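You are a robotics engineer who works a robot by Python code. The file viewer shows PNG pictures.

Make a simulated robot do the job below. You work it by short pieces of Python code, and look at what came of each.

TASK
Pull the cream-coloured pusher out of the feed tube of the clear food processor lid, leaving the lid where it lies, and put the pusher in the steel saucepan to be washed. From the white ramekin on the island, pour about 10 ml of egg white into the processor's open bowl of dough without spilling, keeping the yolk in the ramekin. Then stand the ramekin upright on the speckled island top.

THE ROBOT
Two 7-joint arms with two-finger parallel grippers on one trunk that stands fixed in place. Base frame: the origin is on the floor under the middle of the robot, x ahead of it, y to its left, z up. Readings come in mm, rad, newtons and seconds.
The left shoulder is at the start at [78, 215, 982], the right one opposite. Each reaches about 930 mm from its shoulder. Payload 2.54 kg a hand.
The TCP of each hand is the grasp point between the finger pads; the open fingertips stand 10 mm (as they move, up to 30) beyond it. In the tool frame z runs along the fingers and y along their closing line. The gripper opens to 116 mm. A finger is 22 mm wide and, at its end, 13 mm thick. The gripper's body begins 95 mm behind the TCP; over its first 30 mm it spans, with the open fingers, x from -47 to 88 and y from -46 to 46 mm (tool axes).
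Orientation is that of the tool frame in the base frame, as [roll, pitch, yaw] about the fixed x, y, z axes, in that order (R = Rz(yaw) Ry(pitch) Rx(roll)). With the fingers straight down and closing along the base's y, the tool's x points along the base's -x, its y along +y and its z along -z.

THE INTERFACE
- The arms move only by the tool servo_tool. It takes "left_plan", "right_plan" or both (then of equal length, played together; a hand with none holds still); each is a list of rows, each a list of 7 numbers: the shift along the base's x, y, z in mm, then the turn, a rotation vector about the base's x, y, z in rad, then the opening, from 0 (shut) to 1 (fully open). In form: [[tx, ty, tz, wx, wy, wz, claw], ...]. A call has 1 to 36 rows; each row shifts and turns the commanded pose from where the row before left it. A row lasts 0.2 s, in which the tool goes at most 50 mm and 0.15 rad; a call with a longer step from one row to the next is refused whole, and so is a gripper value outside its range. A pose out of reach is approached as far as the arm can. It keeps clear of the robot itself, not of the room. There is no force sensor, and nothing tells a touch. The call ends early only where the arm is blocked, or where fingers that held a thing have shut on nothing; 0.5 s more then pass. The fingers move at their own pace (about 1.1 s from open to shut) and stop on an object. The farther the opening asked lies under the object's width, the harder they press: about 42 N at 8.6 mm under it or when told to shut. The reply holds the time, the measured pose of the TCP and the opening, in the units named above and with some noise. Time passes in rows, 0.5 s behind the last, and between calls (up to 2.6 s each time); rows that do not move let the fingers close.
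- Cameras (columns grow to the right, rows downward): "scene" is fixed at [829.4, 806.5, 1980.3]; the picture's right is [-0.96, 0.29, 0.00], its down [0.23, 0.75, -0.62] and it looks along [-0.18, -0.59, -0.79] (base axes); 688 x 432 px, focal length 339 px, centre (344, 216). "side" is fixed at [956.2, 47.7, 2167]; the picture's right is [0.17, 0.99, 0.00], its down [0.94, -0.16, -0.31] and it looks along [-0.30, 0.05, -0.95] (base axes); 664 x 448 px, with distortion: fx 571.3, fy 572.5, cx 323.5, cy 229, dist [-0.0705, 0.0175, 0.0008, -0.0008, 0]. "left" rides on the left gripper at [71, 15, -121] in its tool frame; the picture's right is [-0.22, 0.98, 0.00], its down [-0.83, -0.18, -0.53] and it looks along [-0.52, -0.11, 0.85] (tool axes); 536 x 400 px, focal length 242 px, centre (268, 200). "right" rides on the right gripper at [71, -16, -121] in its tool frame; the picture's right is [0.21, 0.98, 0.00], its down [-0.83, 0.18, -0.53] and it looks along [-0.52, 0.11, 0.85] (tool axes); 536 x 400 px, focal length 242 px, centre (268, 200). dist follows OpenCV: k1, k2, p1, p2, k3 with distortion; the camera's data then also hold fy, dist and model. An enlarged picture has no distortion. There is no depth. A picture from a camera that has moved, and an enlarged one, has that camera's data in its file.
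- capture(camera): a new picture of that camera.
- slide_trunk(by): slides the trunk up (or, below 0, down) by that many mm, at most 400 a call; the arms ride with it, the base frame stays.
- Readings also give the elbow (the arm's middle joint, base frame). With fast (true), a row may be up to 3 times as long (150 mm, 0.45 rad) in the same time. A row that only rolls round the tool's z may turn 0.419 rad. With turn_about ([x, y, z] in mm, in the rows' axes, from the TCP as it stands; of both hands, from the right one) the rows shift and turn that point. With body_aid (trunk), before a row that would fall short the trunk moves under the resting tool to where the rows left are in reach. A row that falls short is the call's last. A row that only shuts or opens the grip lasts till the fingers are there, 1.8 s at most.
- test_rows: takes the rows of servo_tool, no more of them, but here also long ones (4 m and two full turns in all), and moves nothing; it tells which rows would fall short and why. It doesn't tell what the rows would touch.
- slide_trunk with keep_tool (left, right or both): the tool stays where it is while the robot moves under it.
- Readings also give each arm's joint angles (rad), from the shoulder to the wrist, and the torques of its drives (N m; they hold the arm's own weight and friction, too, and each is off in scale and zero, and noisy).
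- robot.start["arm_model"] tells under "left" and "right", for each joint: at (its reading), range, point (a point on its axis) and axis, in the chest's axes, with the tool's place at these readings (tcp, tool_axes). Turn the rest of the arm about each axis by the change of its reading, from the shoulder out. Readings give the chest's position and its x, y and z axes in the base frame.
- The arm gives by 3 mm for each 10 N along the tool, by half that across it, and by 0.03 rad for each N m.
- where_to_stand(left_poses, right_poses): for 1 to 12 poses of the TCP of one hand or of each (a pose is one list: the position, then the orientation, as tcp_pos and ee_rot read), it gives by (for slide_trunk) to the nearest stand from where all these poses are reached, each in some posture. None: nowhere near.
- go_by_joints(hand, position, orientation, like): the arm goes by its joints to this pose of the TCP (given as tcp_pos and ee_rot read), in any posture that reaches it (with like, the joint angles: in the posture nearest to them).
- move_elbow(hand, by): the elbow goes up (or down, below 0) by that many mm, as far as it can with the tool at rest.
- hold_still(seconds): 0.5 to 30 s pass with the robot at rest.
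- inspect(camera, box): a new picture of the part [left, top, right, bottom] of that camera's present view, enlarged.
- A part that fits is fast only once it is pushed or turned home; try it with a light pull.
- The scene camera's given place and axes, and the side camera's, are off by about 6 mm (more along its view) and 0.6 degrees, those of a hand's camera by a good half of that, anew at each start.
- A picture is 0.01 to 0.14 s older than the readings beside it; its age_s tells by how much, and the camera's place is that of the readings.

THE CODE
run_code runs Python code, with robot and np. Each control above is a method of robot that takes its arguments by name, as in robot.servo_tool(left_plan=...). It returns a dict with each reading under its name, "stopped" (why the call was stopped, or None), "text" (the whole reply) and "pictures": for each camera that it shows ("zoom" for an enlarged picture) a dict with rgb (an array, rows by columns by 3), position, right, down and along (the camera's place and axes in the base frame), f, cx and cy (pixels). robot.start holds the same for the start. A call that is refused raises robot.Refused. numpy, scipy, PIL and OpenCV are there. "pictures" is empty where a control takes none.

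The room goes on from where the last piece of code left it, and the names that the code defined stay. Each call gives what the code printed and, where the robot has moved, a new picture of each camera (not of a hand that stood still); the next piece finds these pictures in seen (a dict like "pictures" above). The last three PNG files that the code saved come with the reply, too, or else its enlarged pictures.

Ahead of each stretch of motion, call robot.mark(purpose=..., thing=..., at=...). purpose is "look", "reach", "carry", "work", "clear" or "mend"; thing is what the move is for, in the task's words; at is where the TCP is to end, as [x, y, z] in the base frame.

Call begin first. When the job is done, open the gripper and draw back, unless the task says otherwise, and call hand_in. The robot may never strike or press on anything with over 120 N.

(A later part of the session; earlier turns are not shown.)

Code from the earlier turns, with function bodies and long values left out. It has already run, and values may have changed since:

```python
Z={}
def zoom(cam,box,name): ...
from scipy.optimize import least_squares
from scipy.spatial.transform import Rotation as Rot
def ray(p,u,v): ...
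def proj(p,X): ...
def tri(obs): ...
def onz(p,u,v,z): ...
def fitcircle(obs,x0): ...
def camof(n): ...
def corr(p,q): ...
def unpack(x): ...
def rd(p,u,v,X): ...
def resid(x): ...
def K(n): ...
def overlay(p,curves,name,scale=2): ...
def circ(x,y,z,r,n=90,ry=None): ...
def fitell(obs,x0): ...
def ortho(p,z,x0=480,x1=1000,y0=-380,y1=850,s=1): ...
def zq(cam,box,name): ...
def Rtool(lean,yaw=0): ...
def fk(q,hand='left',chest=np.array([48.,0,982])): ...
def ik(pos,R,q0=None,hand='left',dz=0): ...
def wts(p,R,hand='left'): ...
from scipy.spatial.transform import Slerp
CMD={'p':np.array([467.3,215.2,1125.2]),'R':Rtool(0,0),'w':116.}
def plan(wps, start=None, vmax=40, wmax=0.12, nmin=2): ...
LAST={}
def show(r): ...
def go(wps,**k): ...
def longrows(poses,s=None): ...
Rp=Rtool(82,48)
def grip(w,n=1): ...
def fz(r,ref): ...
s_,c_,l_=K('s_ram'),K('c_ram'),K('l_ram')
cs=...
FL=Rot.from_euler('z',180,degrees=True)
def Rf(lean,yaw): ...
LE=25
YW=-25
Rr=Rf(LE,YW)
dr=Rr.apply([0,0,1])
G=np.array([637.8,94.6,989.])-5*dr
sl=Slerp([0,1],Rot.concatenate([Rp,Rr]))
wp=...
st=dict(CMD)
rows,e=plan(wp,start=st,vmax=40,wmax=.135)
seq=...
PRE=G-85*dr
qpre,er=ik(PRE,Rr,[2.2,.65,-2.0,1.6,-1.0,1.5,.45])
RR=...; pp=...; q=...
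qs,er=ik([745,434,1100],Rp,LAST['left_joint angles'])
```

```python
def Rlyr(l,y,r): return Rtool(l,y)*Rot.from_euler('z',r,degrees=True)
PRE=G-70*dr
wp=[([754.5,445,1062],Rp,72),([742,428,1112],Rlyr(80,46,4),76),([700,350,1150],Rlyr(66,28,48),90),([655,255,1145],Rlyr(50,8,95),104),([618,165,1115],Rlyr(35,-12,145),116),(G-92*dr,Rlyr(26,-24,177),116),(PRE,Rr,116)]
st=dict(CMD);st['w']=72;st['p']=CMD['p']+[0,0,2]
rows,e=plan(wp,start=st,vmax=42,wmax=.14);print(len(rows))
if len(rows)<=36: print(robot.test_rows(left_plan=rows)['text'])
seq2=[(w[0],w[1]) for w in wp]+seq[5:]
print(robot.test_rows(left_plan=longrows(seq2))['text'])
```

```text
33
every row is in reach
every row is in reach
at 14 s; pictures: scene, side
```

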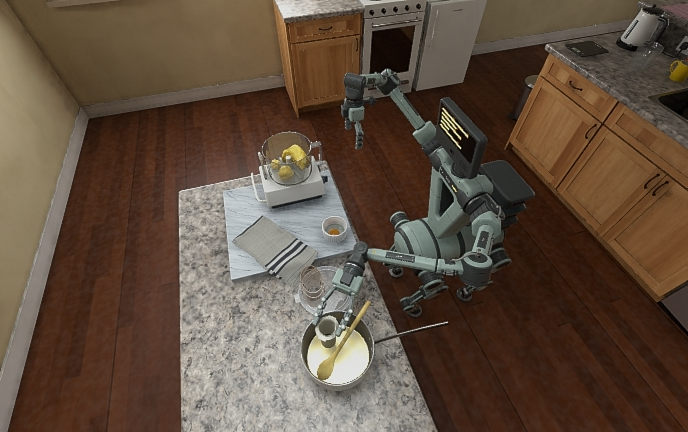

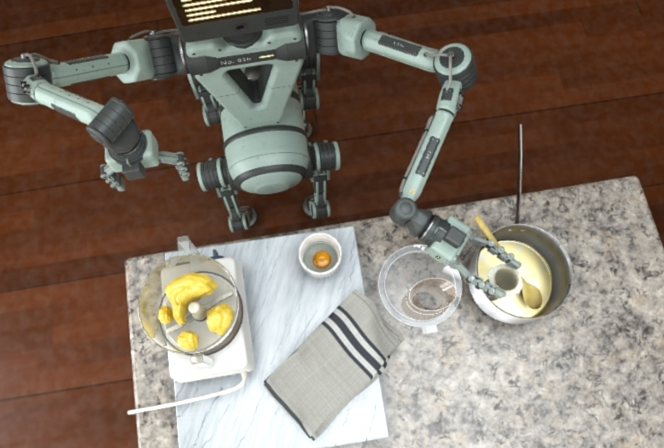

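```python
robot.mark(purpose='clear',thing='cream-coloured pusher',at=[754,445,1062])
r=robot.servo_tool(left_plan=[[0,0,2,0,0,0,57/116],[0,0,0,0,0,0,72/116]]+rows[:2])
print(r['stopped'],r['left_tcp_pos'],r['left_gripper_width'])
assert r['stopped'] is None
robot.mark(purpose='reach',thing='white ramekin',at=[float(x) for x in G.round()])
r=robot.servo_tool(left_plan=rows[2:]);CMD.update(e);show(r)
Z['l_r1']=robot.capture(camera='left')['pictures']['left']
uv=proj(K('l_r1'),[637.8,94.6,980])[0];print(uv)
zoom('left',[int(uv[0]-95),int(uv[1]-72),int(uv[0]+95),int(uv[1]+72)],'l_r1z')
zoom('scene',[285,265,405,395],'c_r1z')
```

```text
None [753.2, 444.6, 1076.5] 72.6
t 22.5 stopped None tcp [607.5, 108.7, 1055.3] err [-1.6  0.7 -1.7] rot err deg [-0.19  0.04  0.16] w 116.1
 q [2.283, 0.613, -1.772, 1.518, 1.941, -1.428, -2.665] tau [19.58, -0.56, 10.02, -4.34, -0.31, 0.75, 0.07] elbow [304.0, 401.8, 1172.0] chest [47.2, -0.8, 981.7]
[269.788 145.868]
l_r1z (400, 536, 3) {'position': array([ 613.7,   88.1, 1193.8]), 'right': array([-0.586, -0.805, -0.09 ]), 'down': array([-0.808,  0.573,  0.132]), 'along': array([-0.055,  0.15 , -0.987]), 'f': 672.1, 'cx': 265.2, 'cy': 352.8, 'age_s': 0.064}
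c_r1z (432, 688, 3) {'position': array([ 829.4,  806.5, 1980.3]), 'right': array([-0.957,  0.291,  0.   ]), 'down': array([ 0.229,  0.754, -0.616]), 'along': array([-0.179, -0.589, -0.788]), 'f': 1126.3, 'cx': 340.7, 'cy': -162.8, 'age_s': 0.063}
at 22 s; pictures: scene, left, side, l_r1z.png, c_r1z.png
```

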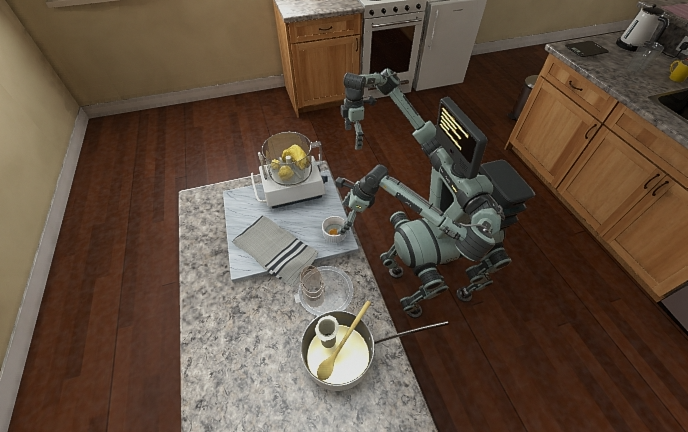

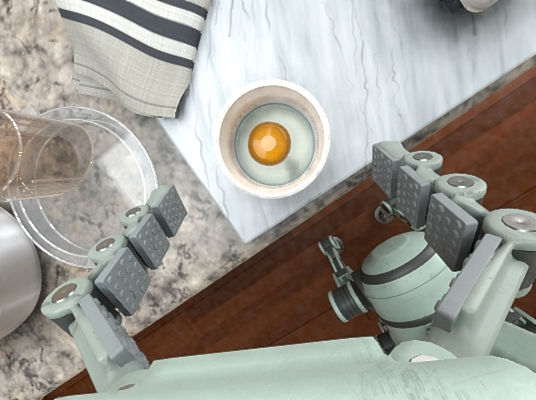

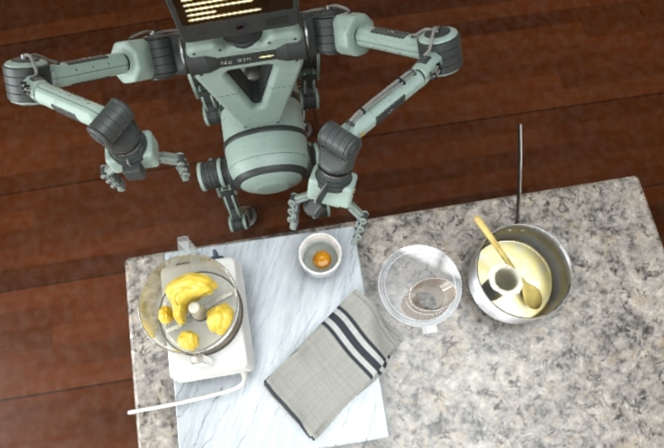

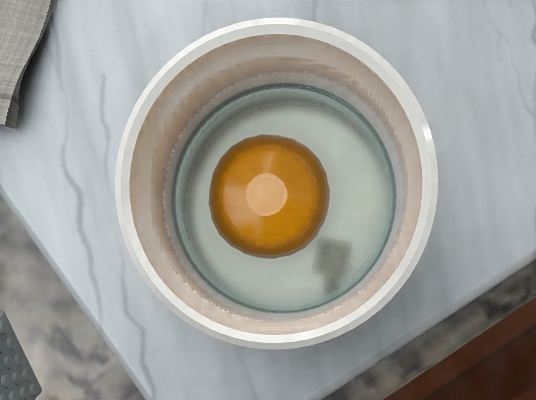

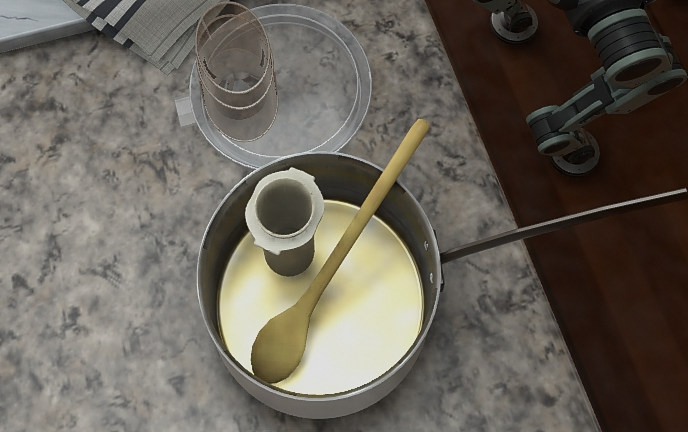

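```python
L=K('l_r1z')
for z in (991,993.3,995):
    X=np.array([onz(L,u,v,z) for u,v in [(278,18),(116,186),(438,182),(277,349)]])
    s=least_squares(lambda q:np.hypot(X[:,0]-q[0],X[:,1]-q[1])-q[2],[638,95,46]);print(z,s.x)
zq('left',[205,72,345,202],'l_r1y')
overlay(K('l_r1y'),[circ(637.8,94.6,993.2,46.2),circ(637.8,94.6,993.2,41.7),circ(637.8,94.6,954.8,38.3)],'o1',2.5)
zq('left',[222,95,328,192],'l_r1x');overlay(K('l_r1x'),[],'o2',2)
zq('scene',[318,212,352,246],'c_r1x');zq('side',[295,228,345,282],'s_r1x');overlay(K('c_r1x'),[],'o3',1.5)
```

```text
991 [639.027  91.401  46.747]
993.3 [638.723  91.391  46.206]
995 [638.499  91.383  45.806]
at 22 s; pictures: o1.png, o2.png, o3.png
```

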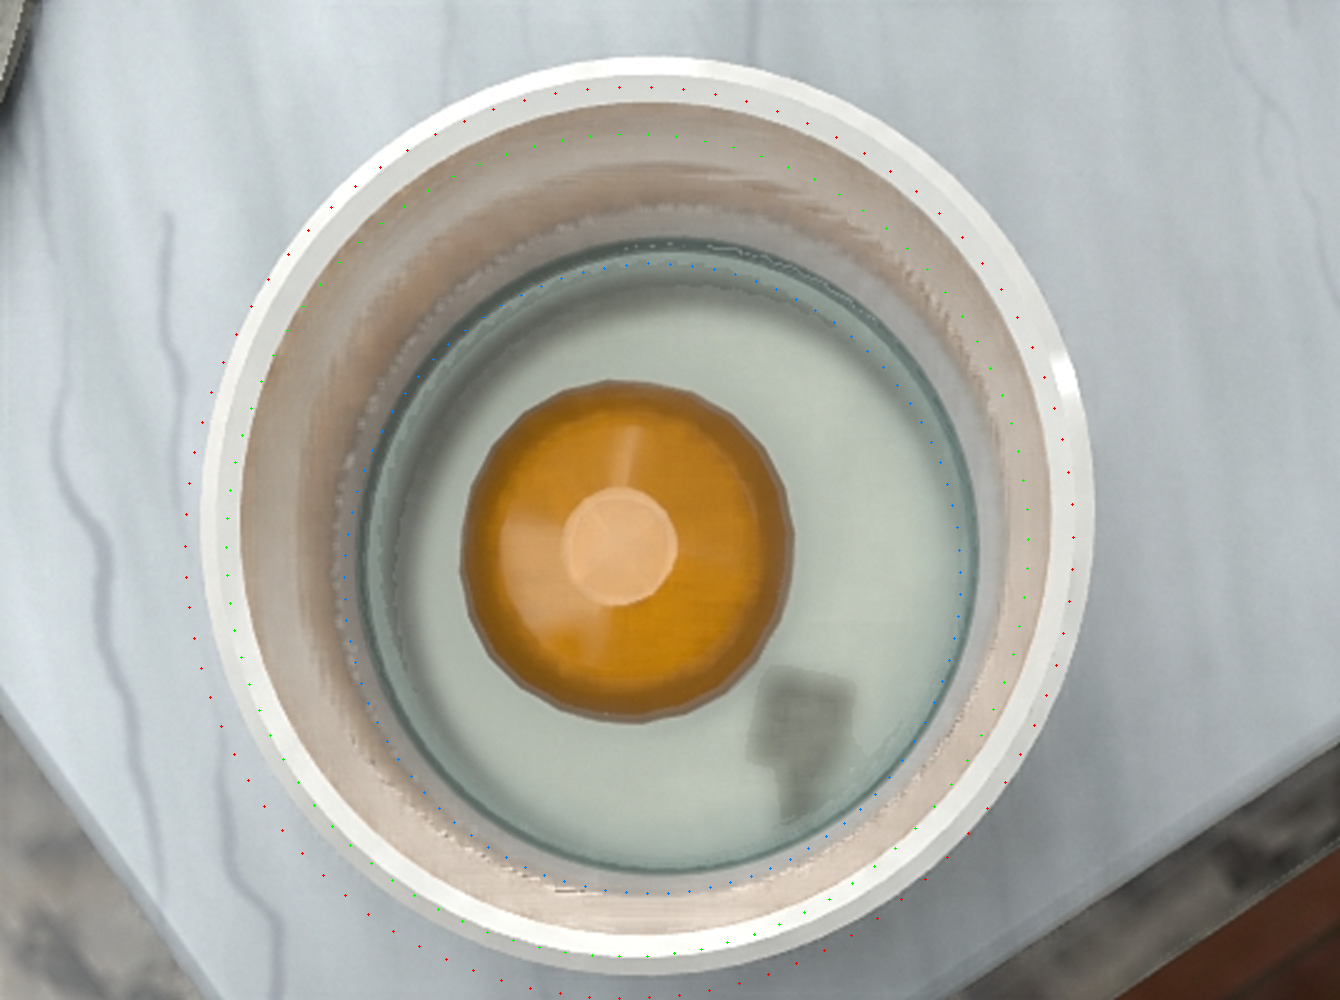

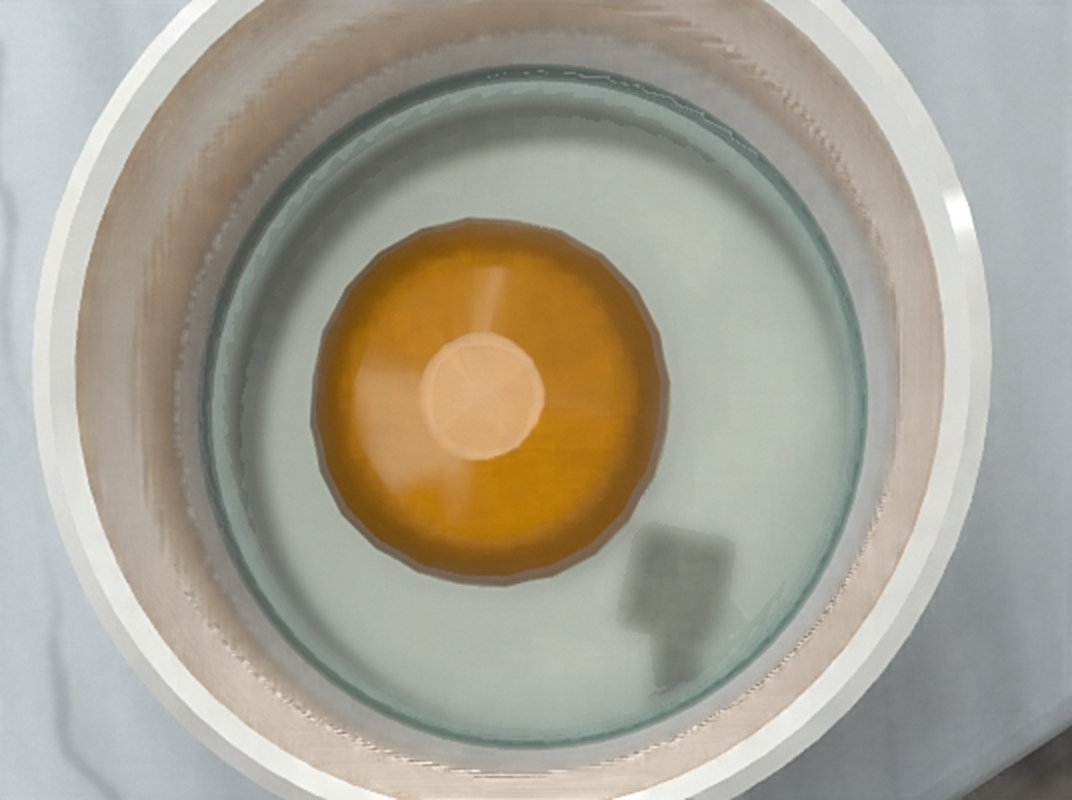

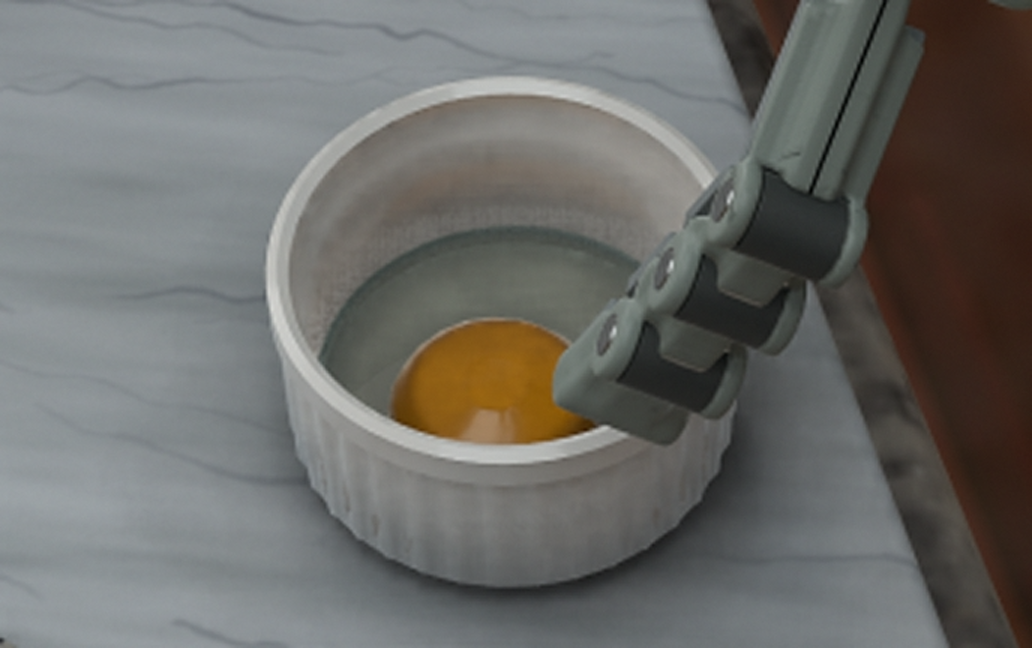

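```python
G=np.array([638.6,92.4,990.])-4*dr
r=go([(G-30*dr,Rr,112),(G,Rr,106)],vmax=20)
zq('left',[130,50,410,290],'l_r2z')
L=K('l_r2z');overlay(L,[circ(638.7,91.4,993.2,46.2)],'o1',2)
zoom('scene',[305,200,365,250],'c_r2z');zoom('side',[280,205,360,295],'s_r2z')
```

```text
t 24.2 stopped None tcp [635.8, 90.7, 993.7] err [-1.3 -2.4  0.1] rot err deg [0.03 0.13 0.18] w 106.2
 q [2.185, 0.576, -1.813, 1.525, 1.871, -1.318, -2.642] tau [21.26, 1.1, 10.27, -3.24, -0.42, 0.88, 0.17] elbow [329.1, 389.3, 1153.4] chest [47.3, -0.8, 981.0]
c_r2z (432, 688, 3) {'position': array([ 829.4,  806.5, 1980.3]), 'right': array([-0.957,  0.291,  0.   ]), 'down': array([ 0.229,  0.754, -0.616]), 'along': array([-0.179, -0.589, -0.788]), 'f': 2928.3, 'cx': 421.8, 'cy': 138.2, 'age_s': 0.093}
s_r2z (447, 664, 3) {'position': array([ 956.2,   47.7, 2167. ]), 'right': array([0.17 , 0.985, 0.   ]), 'down': array([ 0.938, -0.162, -0.306]), 'along': array([-0.301,  0.052, -0.952]), 'f': 2839.9, 'cx': 349.4, 'cy': 119.2, 'age_s': 0.081}
at 24 s; pictures: scene, left, side, o1.png, c_r2z.png, s_r2z.png
```

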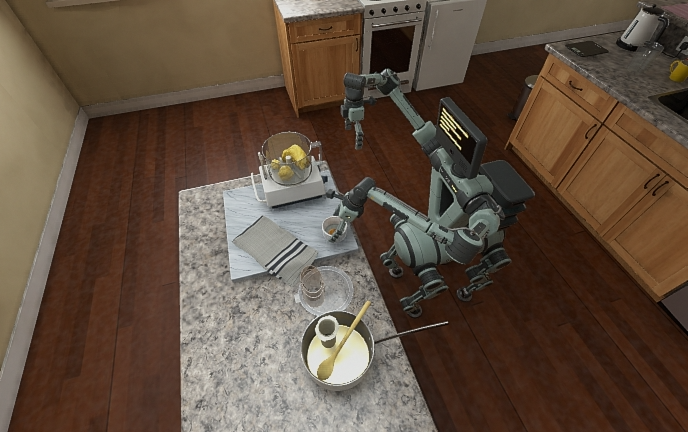

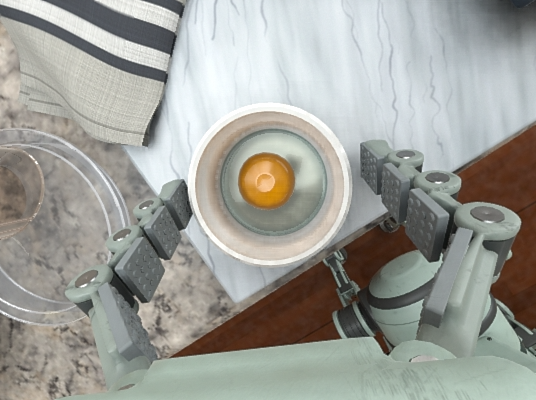

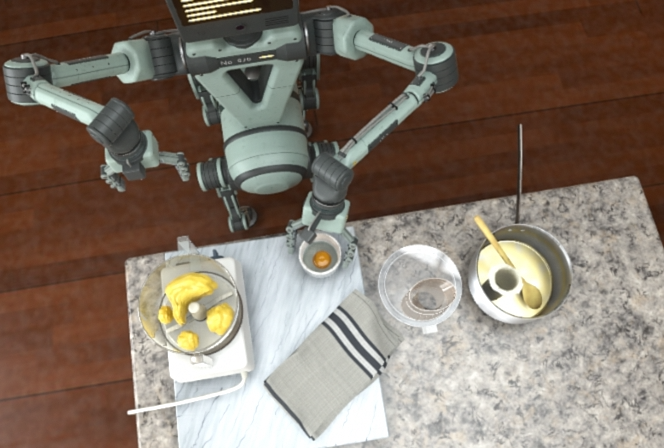

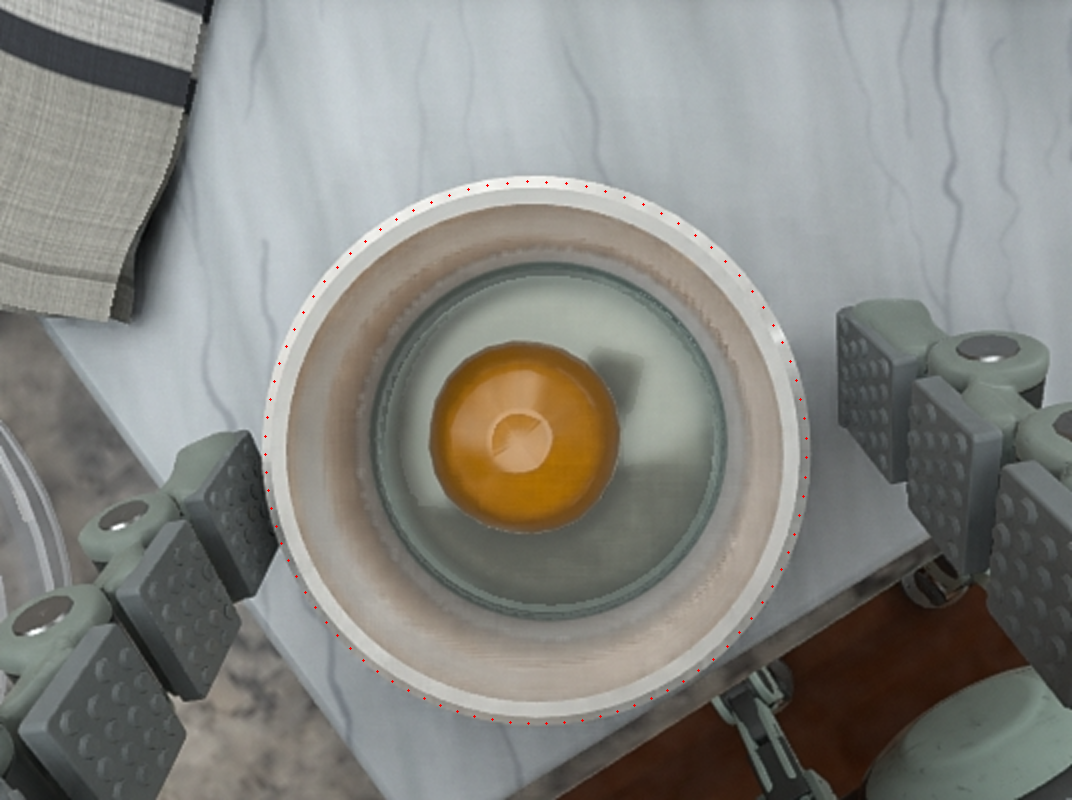

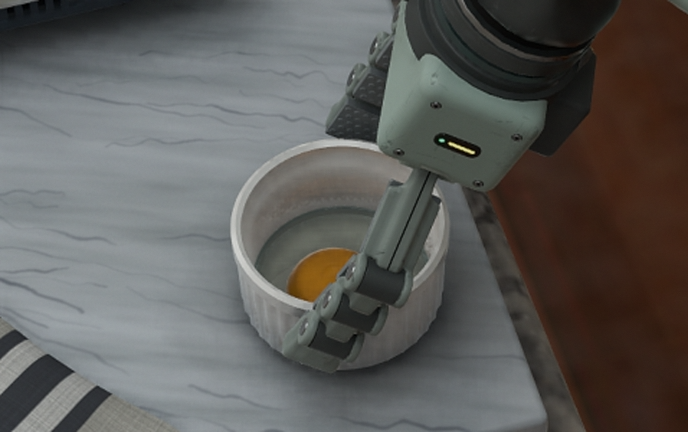

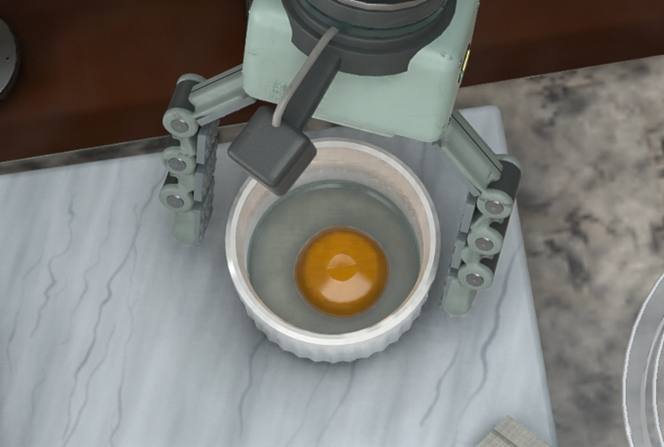

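```python
r=robot.servo_tool(left_plan=[[1.1,1.7,0,0,0,0,98/116],[0,0,0,0,0,0,80/116]]);CMD['p']=CMD['p']+[1.1,1.7,0];CMD['w']=80;show(r)
BOX=[160,98,384,272]
POSE={}
def snap(name):
    r=robot.inspect(camera='left',box=BOX);Z[name]=r['pictures']['zoom']
    POSE[name]={k:v for k,v in r.items() if k not in('pictures','text')};return Z[name]
snap('l_g0');print(POSE['l_g0'])
overlay(K('l_g0'),[],'o1',2.5)
zq('left',[205,120,345,242],'l_g0x');overlay(K('l_g0x'),[],'o2',2.5)
```

```text
t 25.3 stopped None tcp [638.3, 94.4, 993.7] err [ 0.1 -0.4  0.1] rot err deg [ 0.08 -0.27  0.16] w 90.7
 q [2.183, 0.583, -1.813, 1.531, 1.862, -1.311, -2.644] tau [20.4, 0.59, 9.48, -3.19, -0.23, 0.47, 0.17] elbow [330.3, 393.4, 1150.8] chest [47.3, -0.8, 981.0]
{'stopped': None, '2.30 times; it has an f, cx and cy of its own': ''}
at 27 s; pictures: scene, left, side, o1.png, o2.png
```

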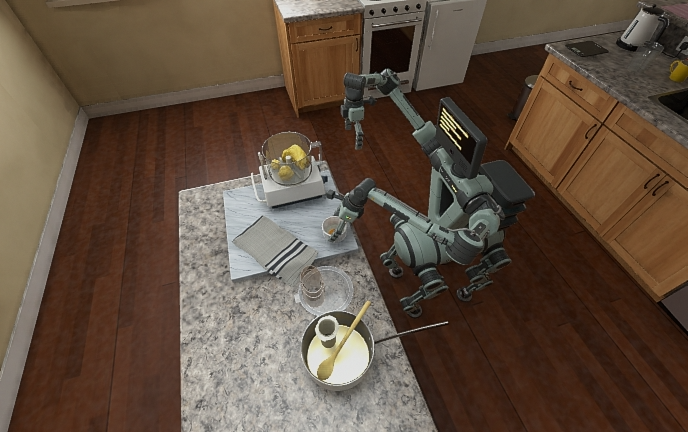

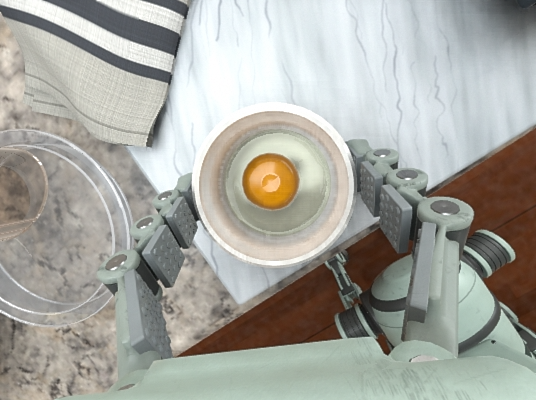

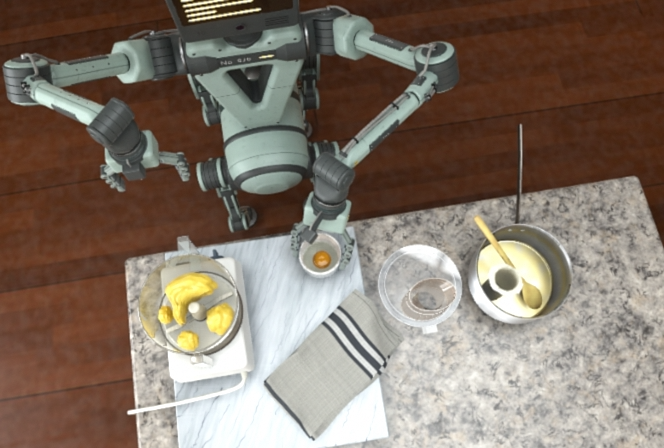

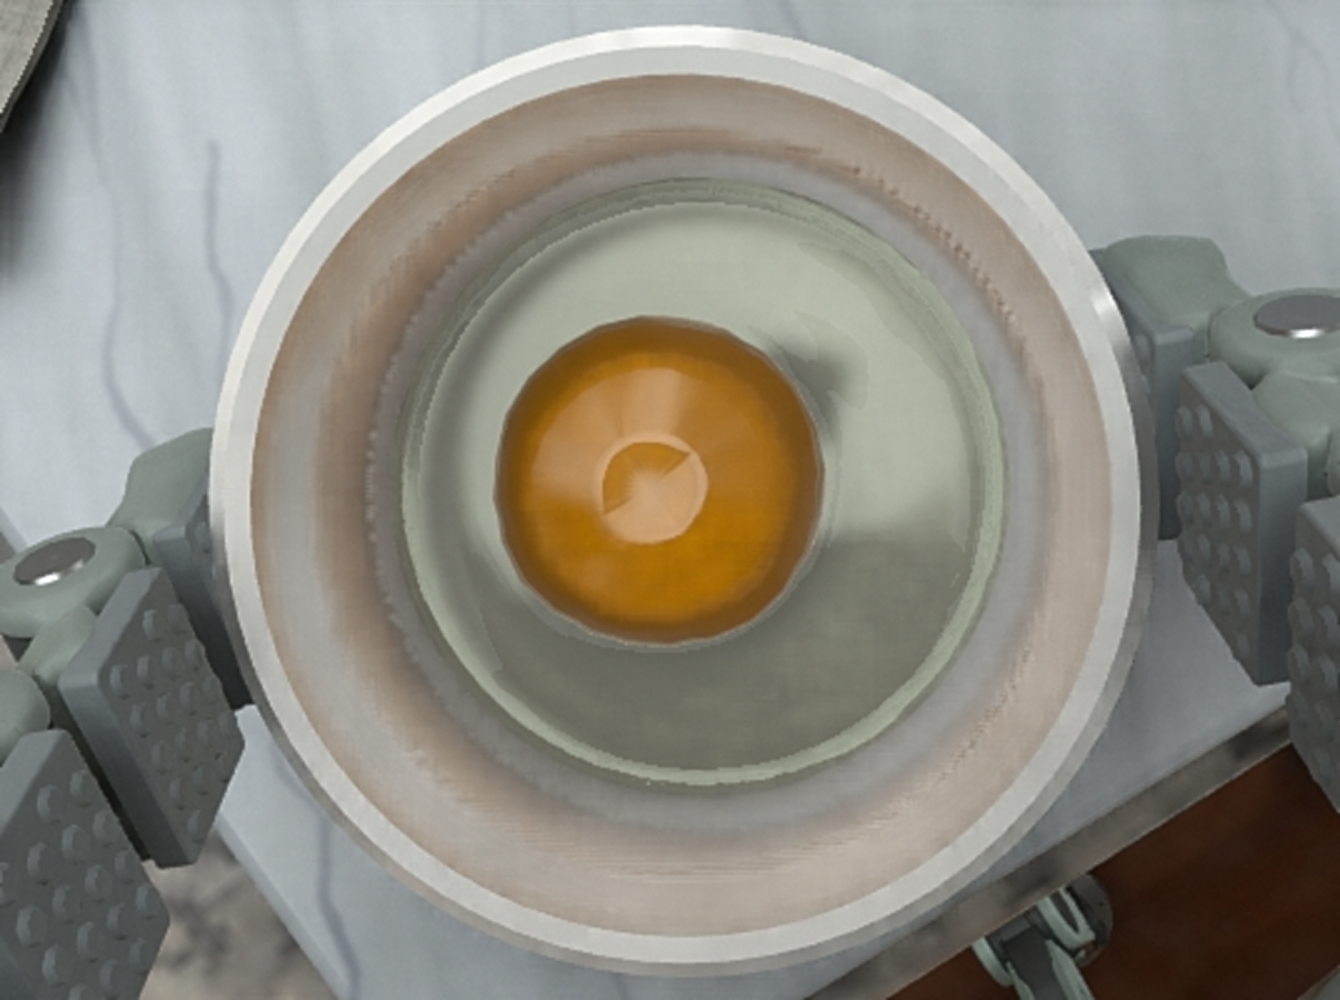

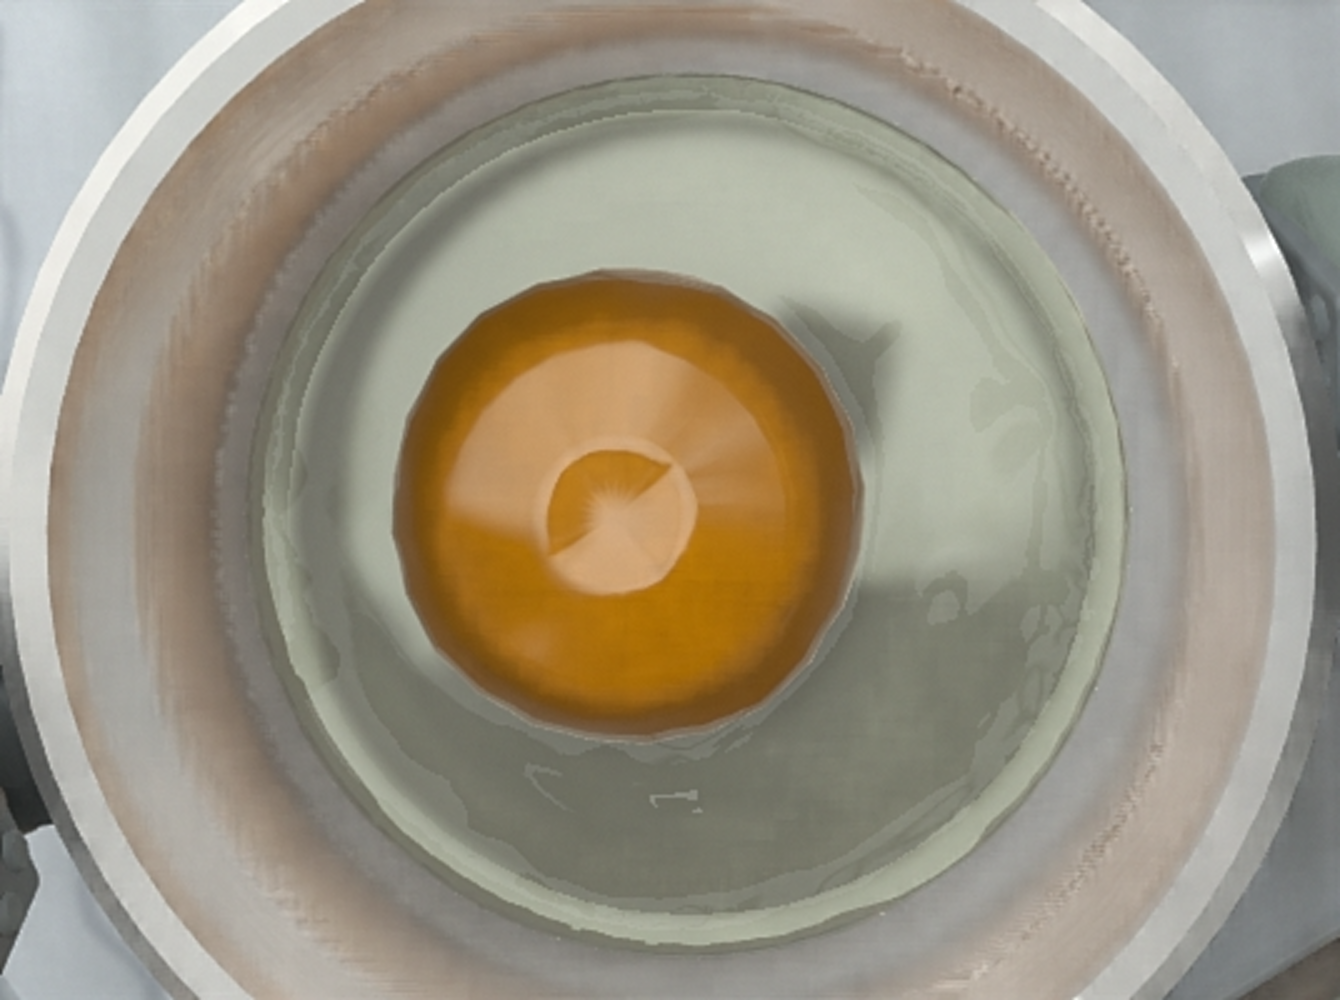

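```python
from scipy.ndimage import map_coordinates, gaussian_filter1d
def samp(p,X):
    uv=proj(p,X.reshape(-1,3))-0.5
    return np.stack([map_coordinates(p['rgb'][...,c].astype(float),[uv[:,1],uv[:,0]],order=1,mode='nearest') for c in range(3)],1).reshape(X.shape)
def edges(p,c,B,h,r0,r1,fn,n=120,ang=None):
    t=np.linspace(0,2*np.pi,n,endpoint=False) if ang is None else np.radians(ang);rr=np.arange(r0,r1,.05)
    X=c+(np.stack([np.outer(np.cos(t),rr),np.outer(np.sin(t),rr),np.full((len(t),len(rr)),h)],2))@B.T
    g=gaussian_filter1d(fn(samp(p,X)),4,axis=1,order=1);i=g.argmax(1)
    return t,rr[i],X[np.arange(len(t)),i]
def cfit(t,r):
    x,y=r*np.cos(t),r*np.sin(t);s=least_squares(lambda q:np.hypot(x-q[0],y-q[1])-q[2],[0,0,r.mean()],loss='cauchy',f_scale=.15);return s.x,np.median(abs(s.fun))
L=K('l_g0');lipdir=-np.array([np.cos(np.radians(YW)),np.sin(np.radians(YW)),0])
B0=np.stack([lipdir,np.cross([0,0,1],lipdir),[0,0,1]],1);c0=np.array([638.7,91.4,993.5])
for it in range(2):
    t,r_,X=edges(L,c0,B0,0,39.5,43.5,lambda a:a[...,2]);f_,e_=cfit(t,r_);print('rim',f_,e_);c0=c0+B0@[f_[0],f_[1],0]
print(c0,(r_-f_[2])[::5].round(2))
t,r_,X=edges(L,c0,B0,-38.7,36.5,41,lambda a:a[...,2]-a[...,1]);print('liq',cfit(t,r_))
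def camB(p): 
    U,_,V=np.linalg.svd(np.array([p['right'],p['down'],p['along']]).T);return U@V
RC={'c':camB(L).T@(c0-L['position']),'B':camB(L).T@B0};print('cam in ramekin frame',B0.T@(L['position']-c0))
L2=K('l_r2z');c2=c0.copy()
for it in range(3):
    t,r_,X=edges(L2,c2,B0,0,39.5,43.5,lambda a:a[...,2]);f_,e_=cfit(t,r_);c2=c2+B0@[f_[0],f_[1],0]
print('before grasp rim',f_,e_,c2);t,r_,X=edges(L2,c2,B0,-38.7,37,41,lambda a:a[...,0]);print('liq',cfit(t,r_))
zq('scene',[318,212,352,246],'c_g0');zq('side',[295,228,345,282],'s_g0')
overlay(K('c_g0'),[circ(638,94.4,954.8,38.3),circ(637.8,94.5,993.5,41.7)],'o1',1.5);overlay(K('s_g0'),[circ(638,94.4,954.8,38.3),circ(637.8,94.5,993.5,41.7)],'o2',1.5)
zoom('right',[380,200,500,320],'r_g0')
```

```text
rim [ 0.988 -0.498 42.08 ] 0.023667933448681566
rim [ 0.006  0.001 42.078] 0.02492966850676126
[638.009  92.27  993.5  ] [ 0.02  0.02  0.07 -0.08  0.02 -0.03 -0.03 -0.03  0.02 -0.03  0.02  0.02 -0.03  0.02  0.02 -0.03 -0.03  0.02  0.02 -0.03  0.02 -0.03 -0.08  0.02]
liq (array([-0.017, -0.149, 38.706]), np.float64(0.09412504371895736))
cam in ramekin frame [ -9.511  13.288 134.745]
before grasp rim [-0.003  0.001 42.343] 0.03992847882946293 [638.815  91.151 993.5  ]
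liq (array([ 0.037,  0.012, 38.979]), np.float64(0.05113994014227785))
r_g0 (400, 536, 3) {'position': array([ 395.2, -230.4, 1246.3]), 'right': array([-0.216,  0.976,  0.   ]), 'down': array([0.826, 0.182, 0.533]), 'along': array([ 0.52 ,  0.115, -0.846]), 'f': 806.5, 'cx': -305.3, 'cy': 0.0, 'age_s': 0.062}
at 31 s; pictures: o1.png, o2.png, r_g0.png
```

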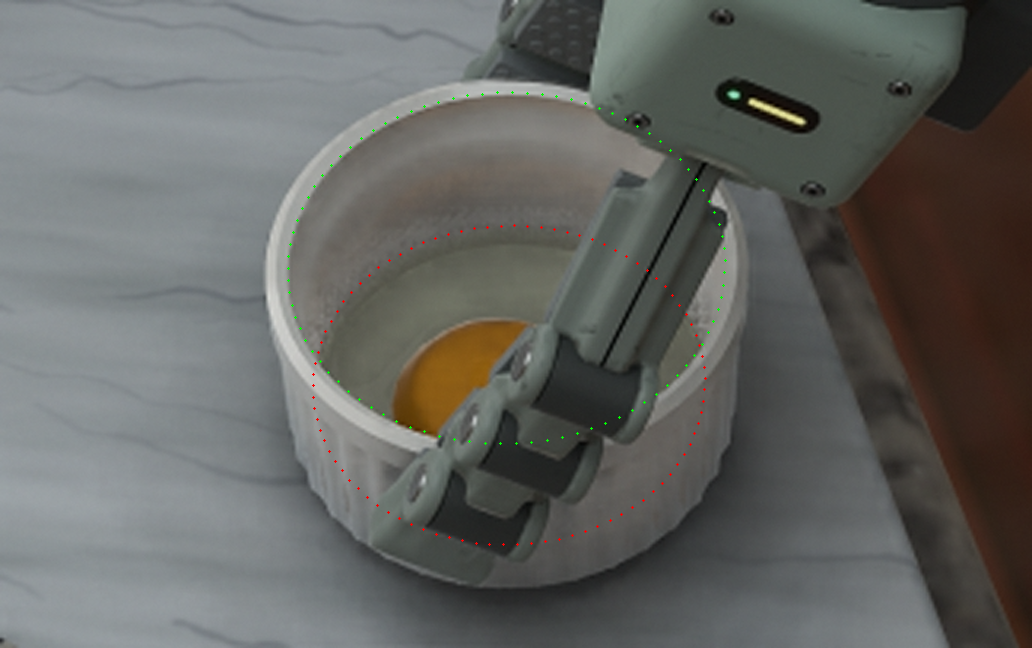

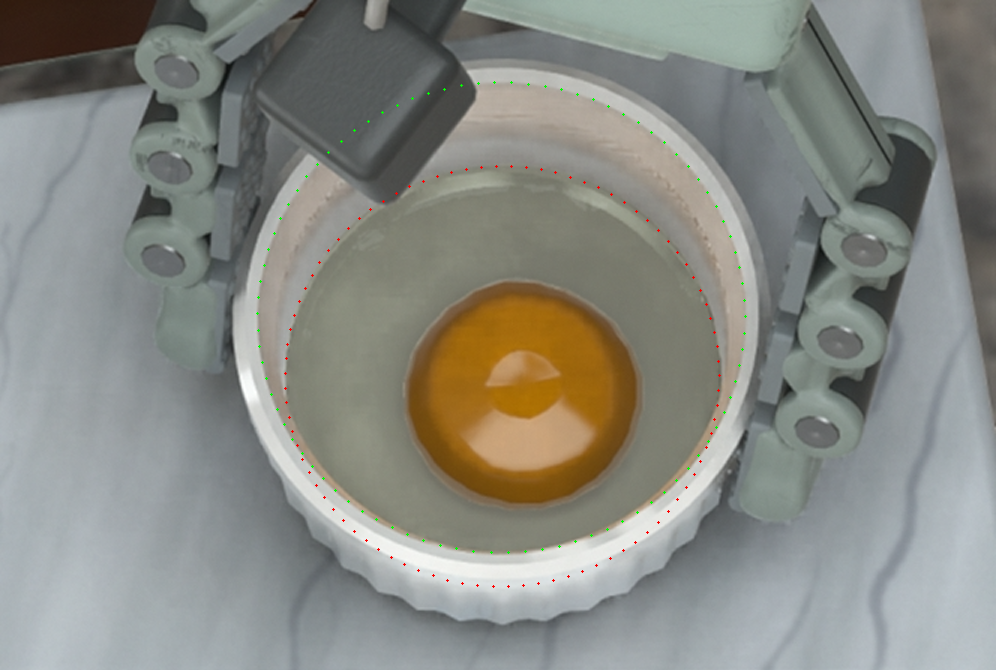

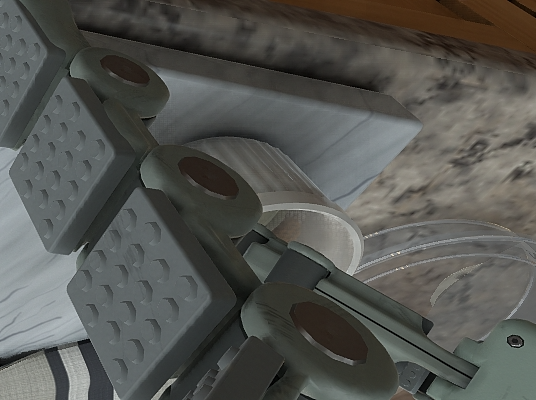

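```python
tcp0=np.array(LAST['left_tcp_pos']);R0=Rot.from_euler('xyz',LAST['left_ee_rot'])
cen_t=R0.inv().apply(np.array([638.,94.,993.5])-tcp0);lip_t=cen_t+R0.inv().apply(46*lipdir);print(cen_t,lip_t)
LIPXY=np.array([738.7,-155.3])+35*lipdir[:2]
def pourpose(th):
    R=Rf(LE+th,YW);z=np.interp(th,[30,40,50,58],[1250,1240,1222,1208])
    return np.r_[LIPXY,z]-R.apply(lip_t),R,80
print(pourpose(38)[0])
wp=[(CMD['p']+[-2,0,50],Rr,80),([630,85,1150],Rf(LE+8,YW),80),([640,30,1250],Rf(LE+20,YW),80),([685,-65,1275],Rf(LE+29,YW),80),pourpose(38)]
rows,e=plan(wp,vmax=22,wmax=.05);print(len(rows),robot.test_rows(left_plan=rows+longrows([pourpose(t)[:2] for t in(45,50,58,65,72,80)],e))['text'])
```

```text
[-0.179  0.49   0.135] [-41.797   0.358 -19.458]
[ 740.041 -155.53  1270.408]
24 every row is in reach
at 34 s; pictures: scene, side
```

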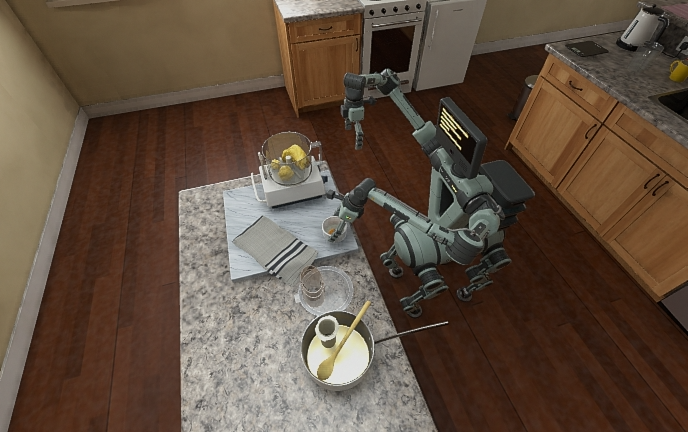

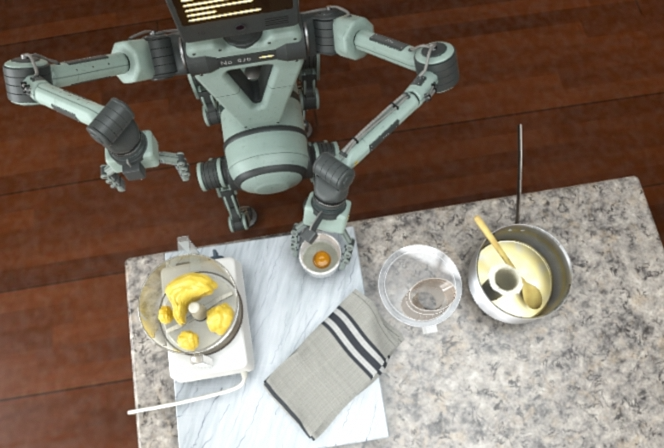

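```python
zq('side',[135,250,250,360],'s_b0');zq('scene',[258,128,318,190],'c_b0');snap('l_g1')
robot.mark(purpose='carry',thing='white ramekin',at=[740,-155,1270])
r=go(wp,vmax=22,wmax=.05)
robot.hold_still(seconds=1.0)
snap('l_t38');overlay(K('l_t38'),[],'o1',2.5)
zoom('scene',[255,100,345,190],'c_t38');zoom('side',[110,230,260,370],'s_t38')
```

```text
t 43.0 stopped None tcp [739.7, -155.4, 1270.2] err [-0.3  0.1 -0.2] rot err deg [-0.12 -0.29 -0.07] w 90.7
 q [2.285, -0.161, -1.63, 0.545, 1.719, -1.033, -2.742] tau [23.97, 7.45, 4.64, -3.66, -0.76, 2.55, 0.1] elbow [337.8, 140.5, 1202.8] chest [47.4, -0.8, 981.1]
c_t38 (432, 688, 3) {'position': array([ 829.4,  806.5, 1980.3]), 'right': array([-0.957,  0.291,  0.   ]), 'down': array([ 0.229,  0.754, -0.616]), 'along': array([-0.179, -0.589, -0.788]), 'f': 1626.8, 'cx': 555.2, 'cy': 556.8, 'age_s': 0.082}
s_t38 (447, 664, 3) {'position': array([ 956.2,   47.7, 2167. ]), 'right': array([0.17 , 0.985, 0.   ]), 'down': array([ 0.938, -0.162, -0.306]), 'along': array([-0.301,  0.052, -0.952]), 'f': 1804.4, 'cx': 773.6, 'cy': -3.1, 'age_s': 0.065}
at 46 s; pictures: scene, left, side, o1.png, c_t38.png, s_t38.png
```

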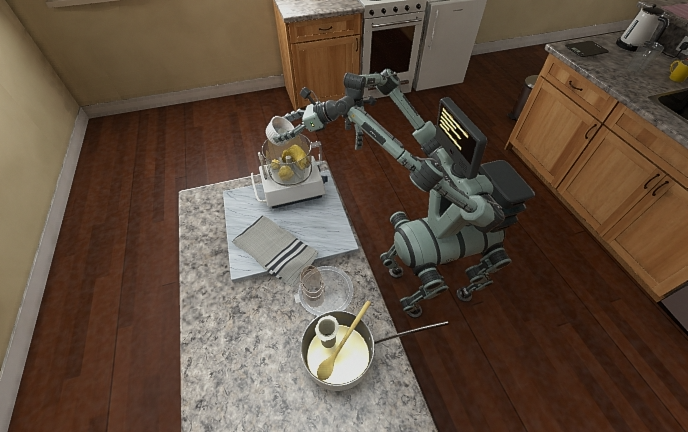

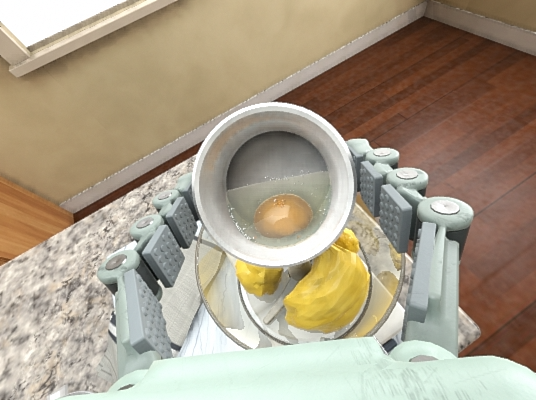

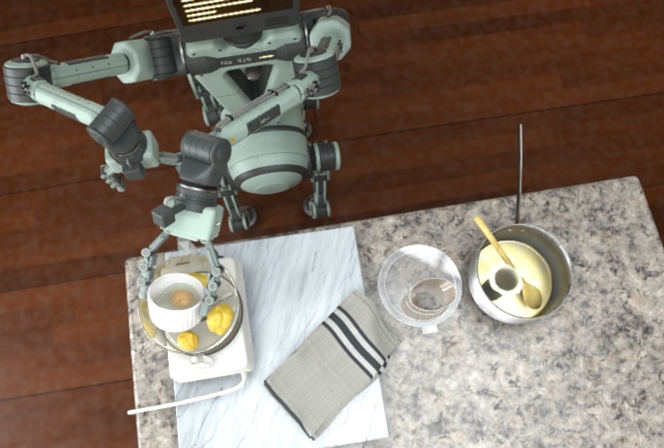

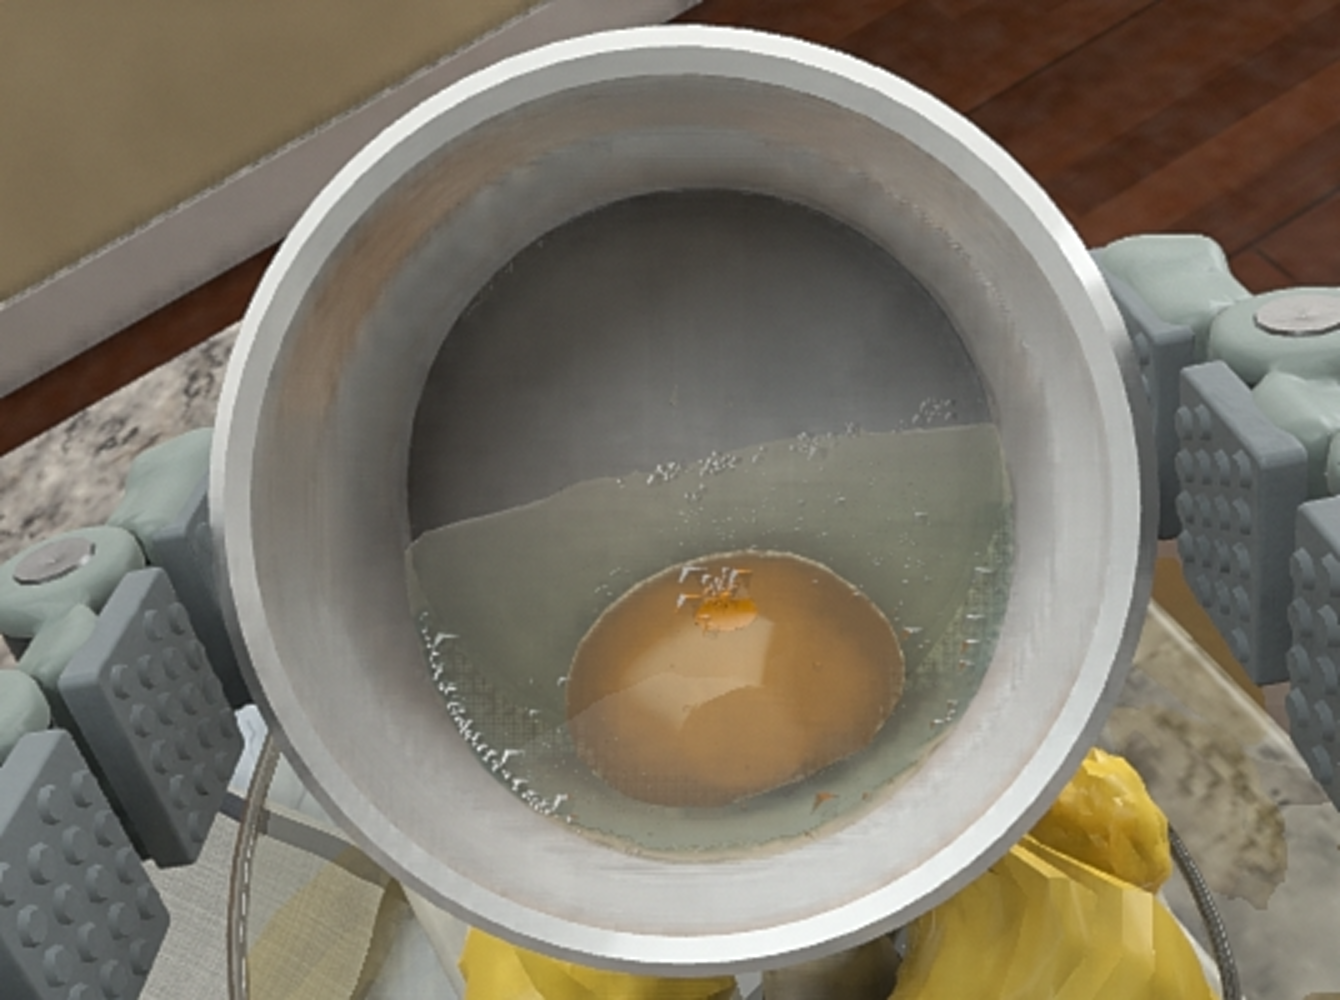

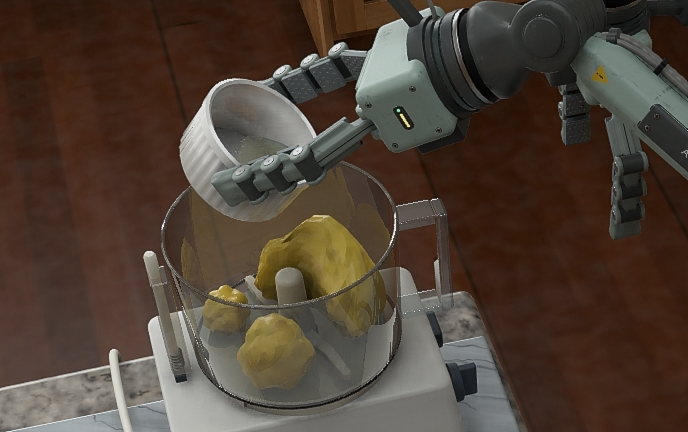

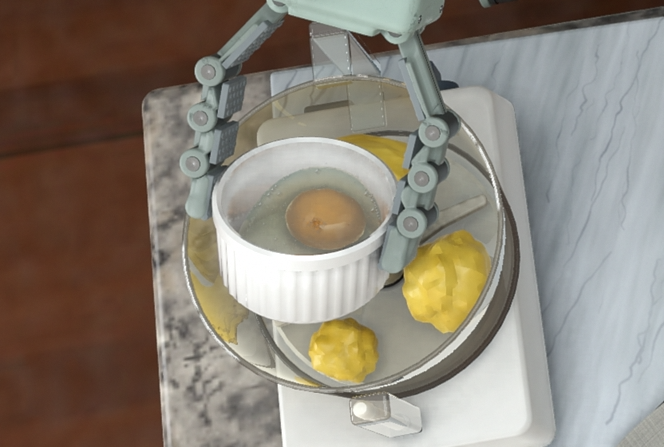

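```python
def rframe(name):
    L=K(name);Bc=camB(L);return L,np.array(L['position'])+Bc@RC['c'],Bc@RC['B']
def rcam(name):
    # hand camera expressed in the ramekin's frame (x to the lip, z up the axis, origin rim centre), and 'up'
    L,c,B=rframe(name);p=dict(L);Bc=B.T@camB(L)
    p['position']=B.T@(np.array(L['position'])-c);p['right'],p['down'],p['along']=Bc.T
    return p,B.T@np.array([0,0,1.])
snap('l_t38b');zq('scene',[262,112,300,148],'c_t38x');zq('side',[142,268,210,336],'s_t38x')
p,up=rcam('l_t38b');print('up',up,np.degrees(np.arccos(up[2])))
t,r_,X=edges(p,np.zeros(3),np.eye(3),0,40.5,43.5,lambda a:a[...,2]);print('rim',cfit(t,r_))
for D in(44,46,48,50):
    t,r_,X=edges(p,np.zeros(3),np.eye(3),-D,35,42,lambda a:a.mean(-1),ang=np.arange(100,262,3));print(D,cfit(t,r_))
L,c,B=rframe('l_t38b');print(c)
overlay(p,[circ(0,0,0,42.08),circ(0,0,-46,39)],'o1',2.5)
W=lambda X:c+X@B.T
cs=[W(circ(0,0,0,42.08)),W(circ(0,0,-46,39)),W(circ(0,0,-50,39.8))]
overlay(K('c_t38x'),cs,'o2',2);overlay(K('s_t38x'),cs,'o3',2)
```

```text
up [-0.612  0.     0.791] 37.74552520772129
rim (array([-0.006,  0.022, 42.092]), np.float64(0.026889429868603543))
44 (array([-0.011,  0.088, 38.167]), np.float64(0.018908221983760853))
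46 (array([ 0.107, -0.059, 38.607]), np.float64(0.02290759546552934))
48 (array([ 0.211, -0.201, 39.031]), np.float64(0.022963669388264663))
50 (array([ 0.325, -0.349, 39.466]), np.float64(0.03234931455862977))
[ 739.032 -156.114 1270.128]
at 50 s; pictures: o1.png, o2.png, o3.png
```

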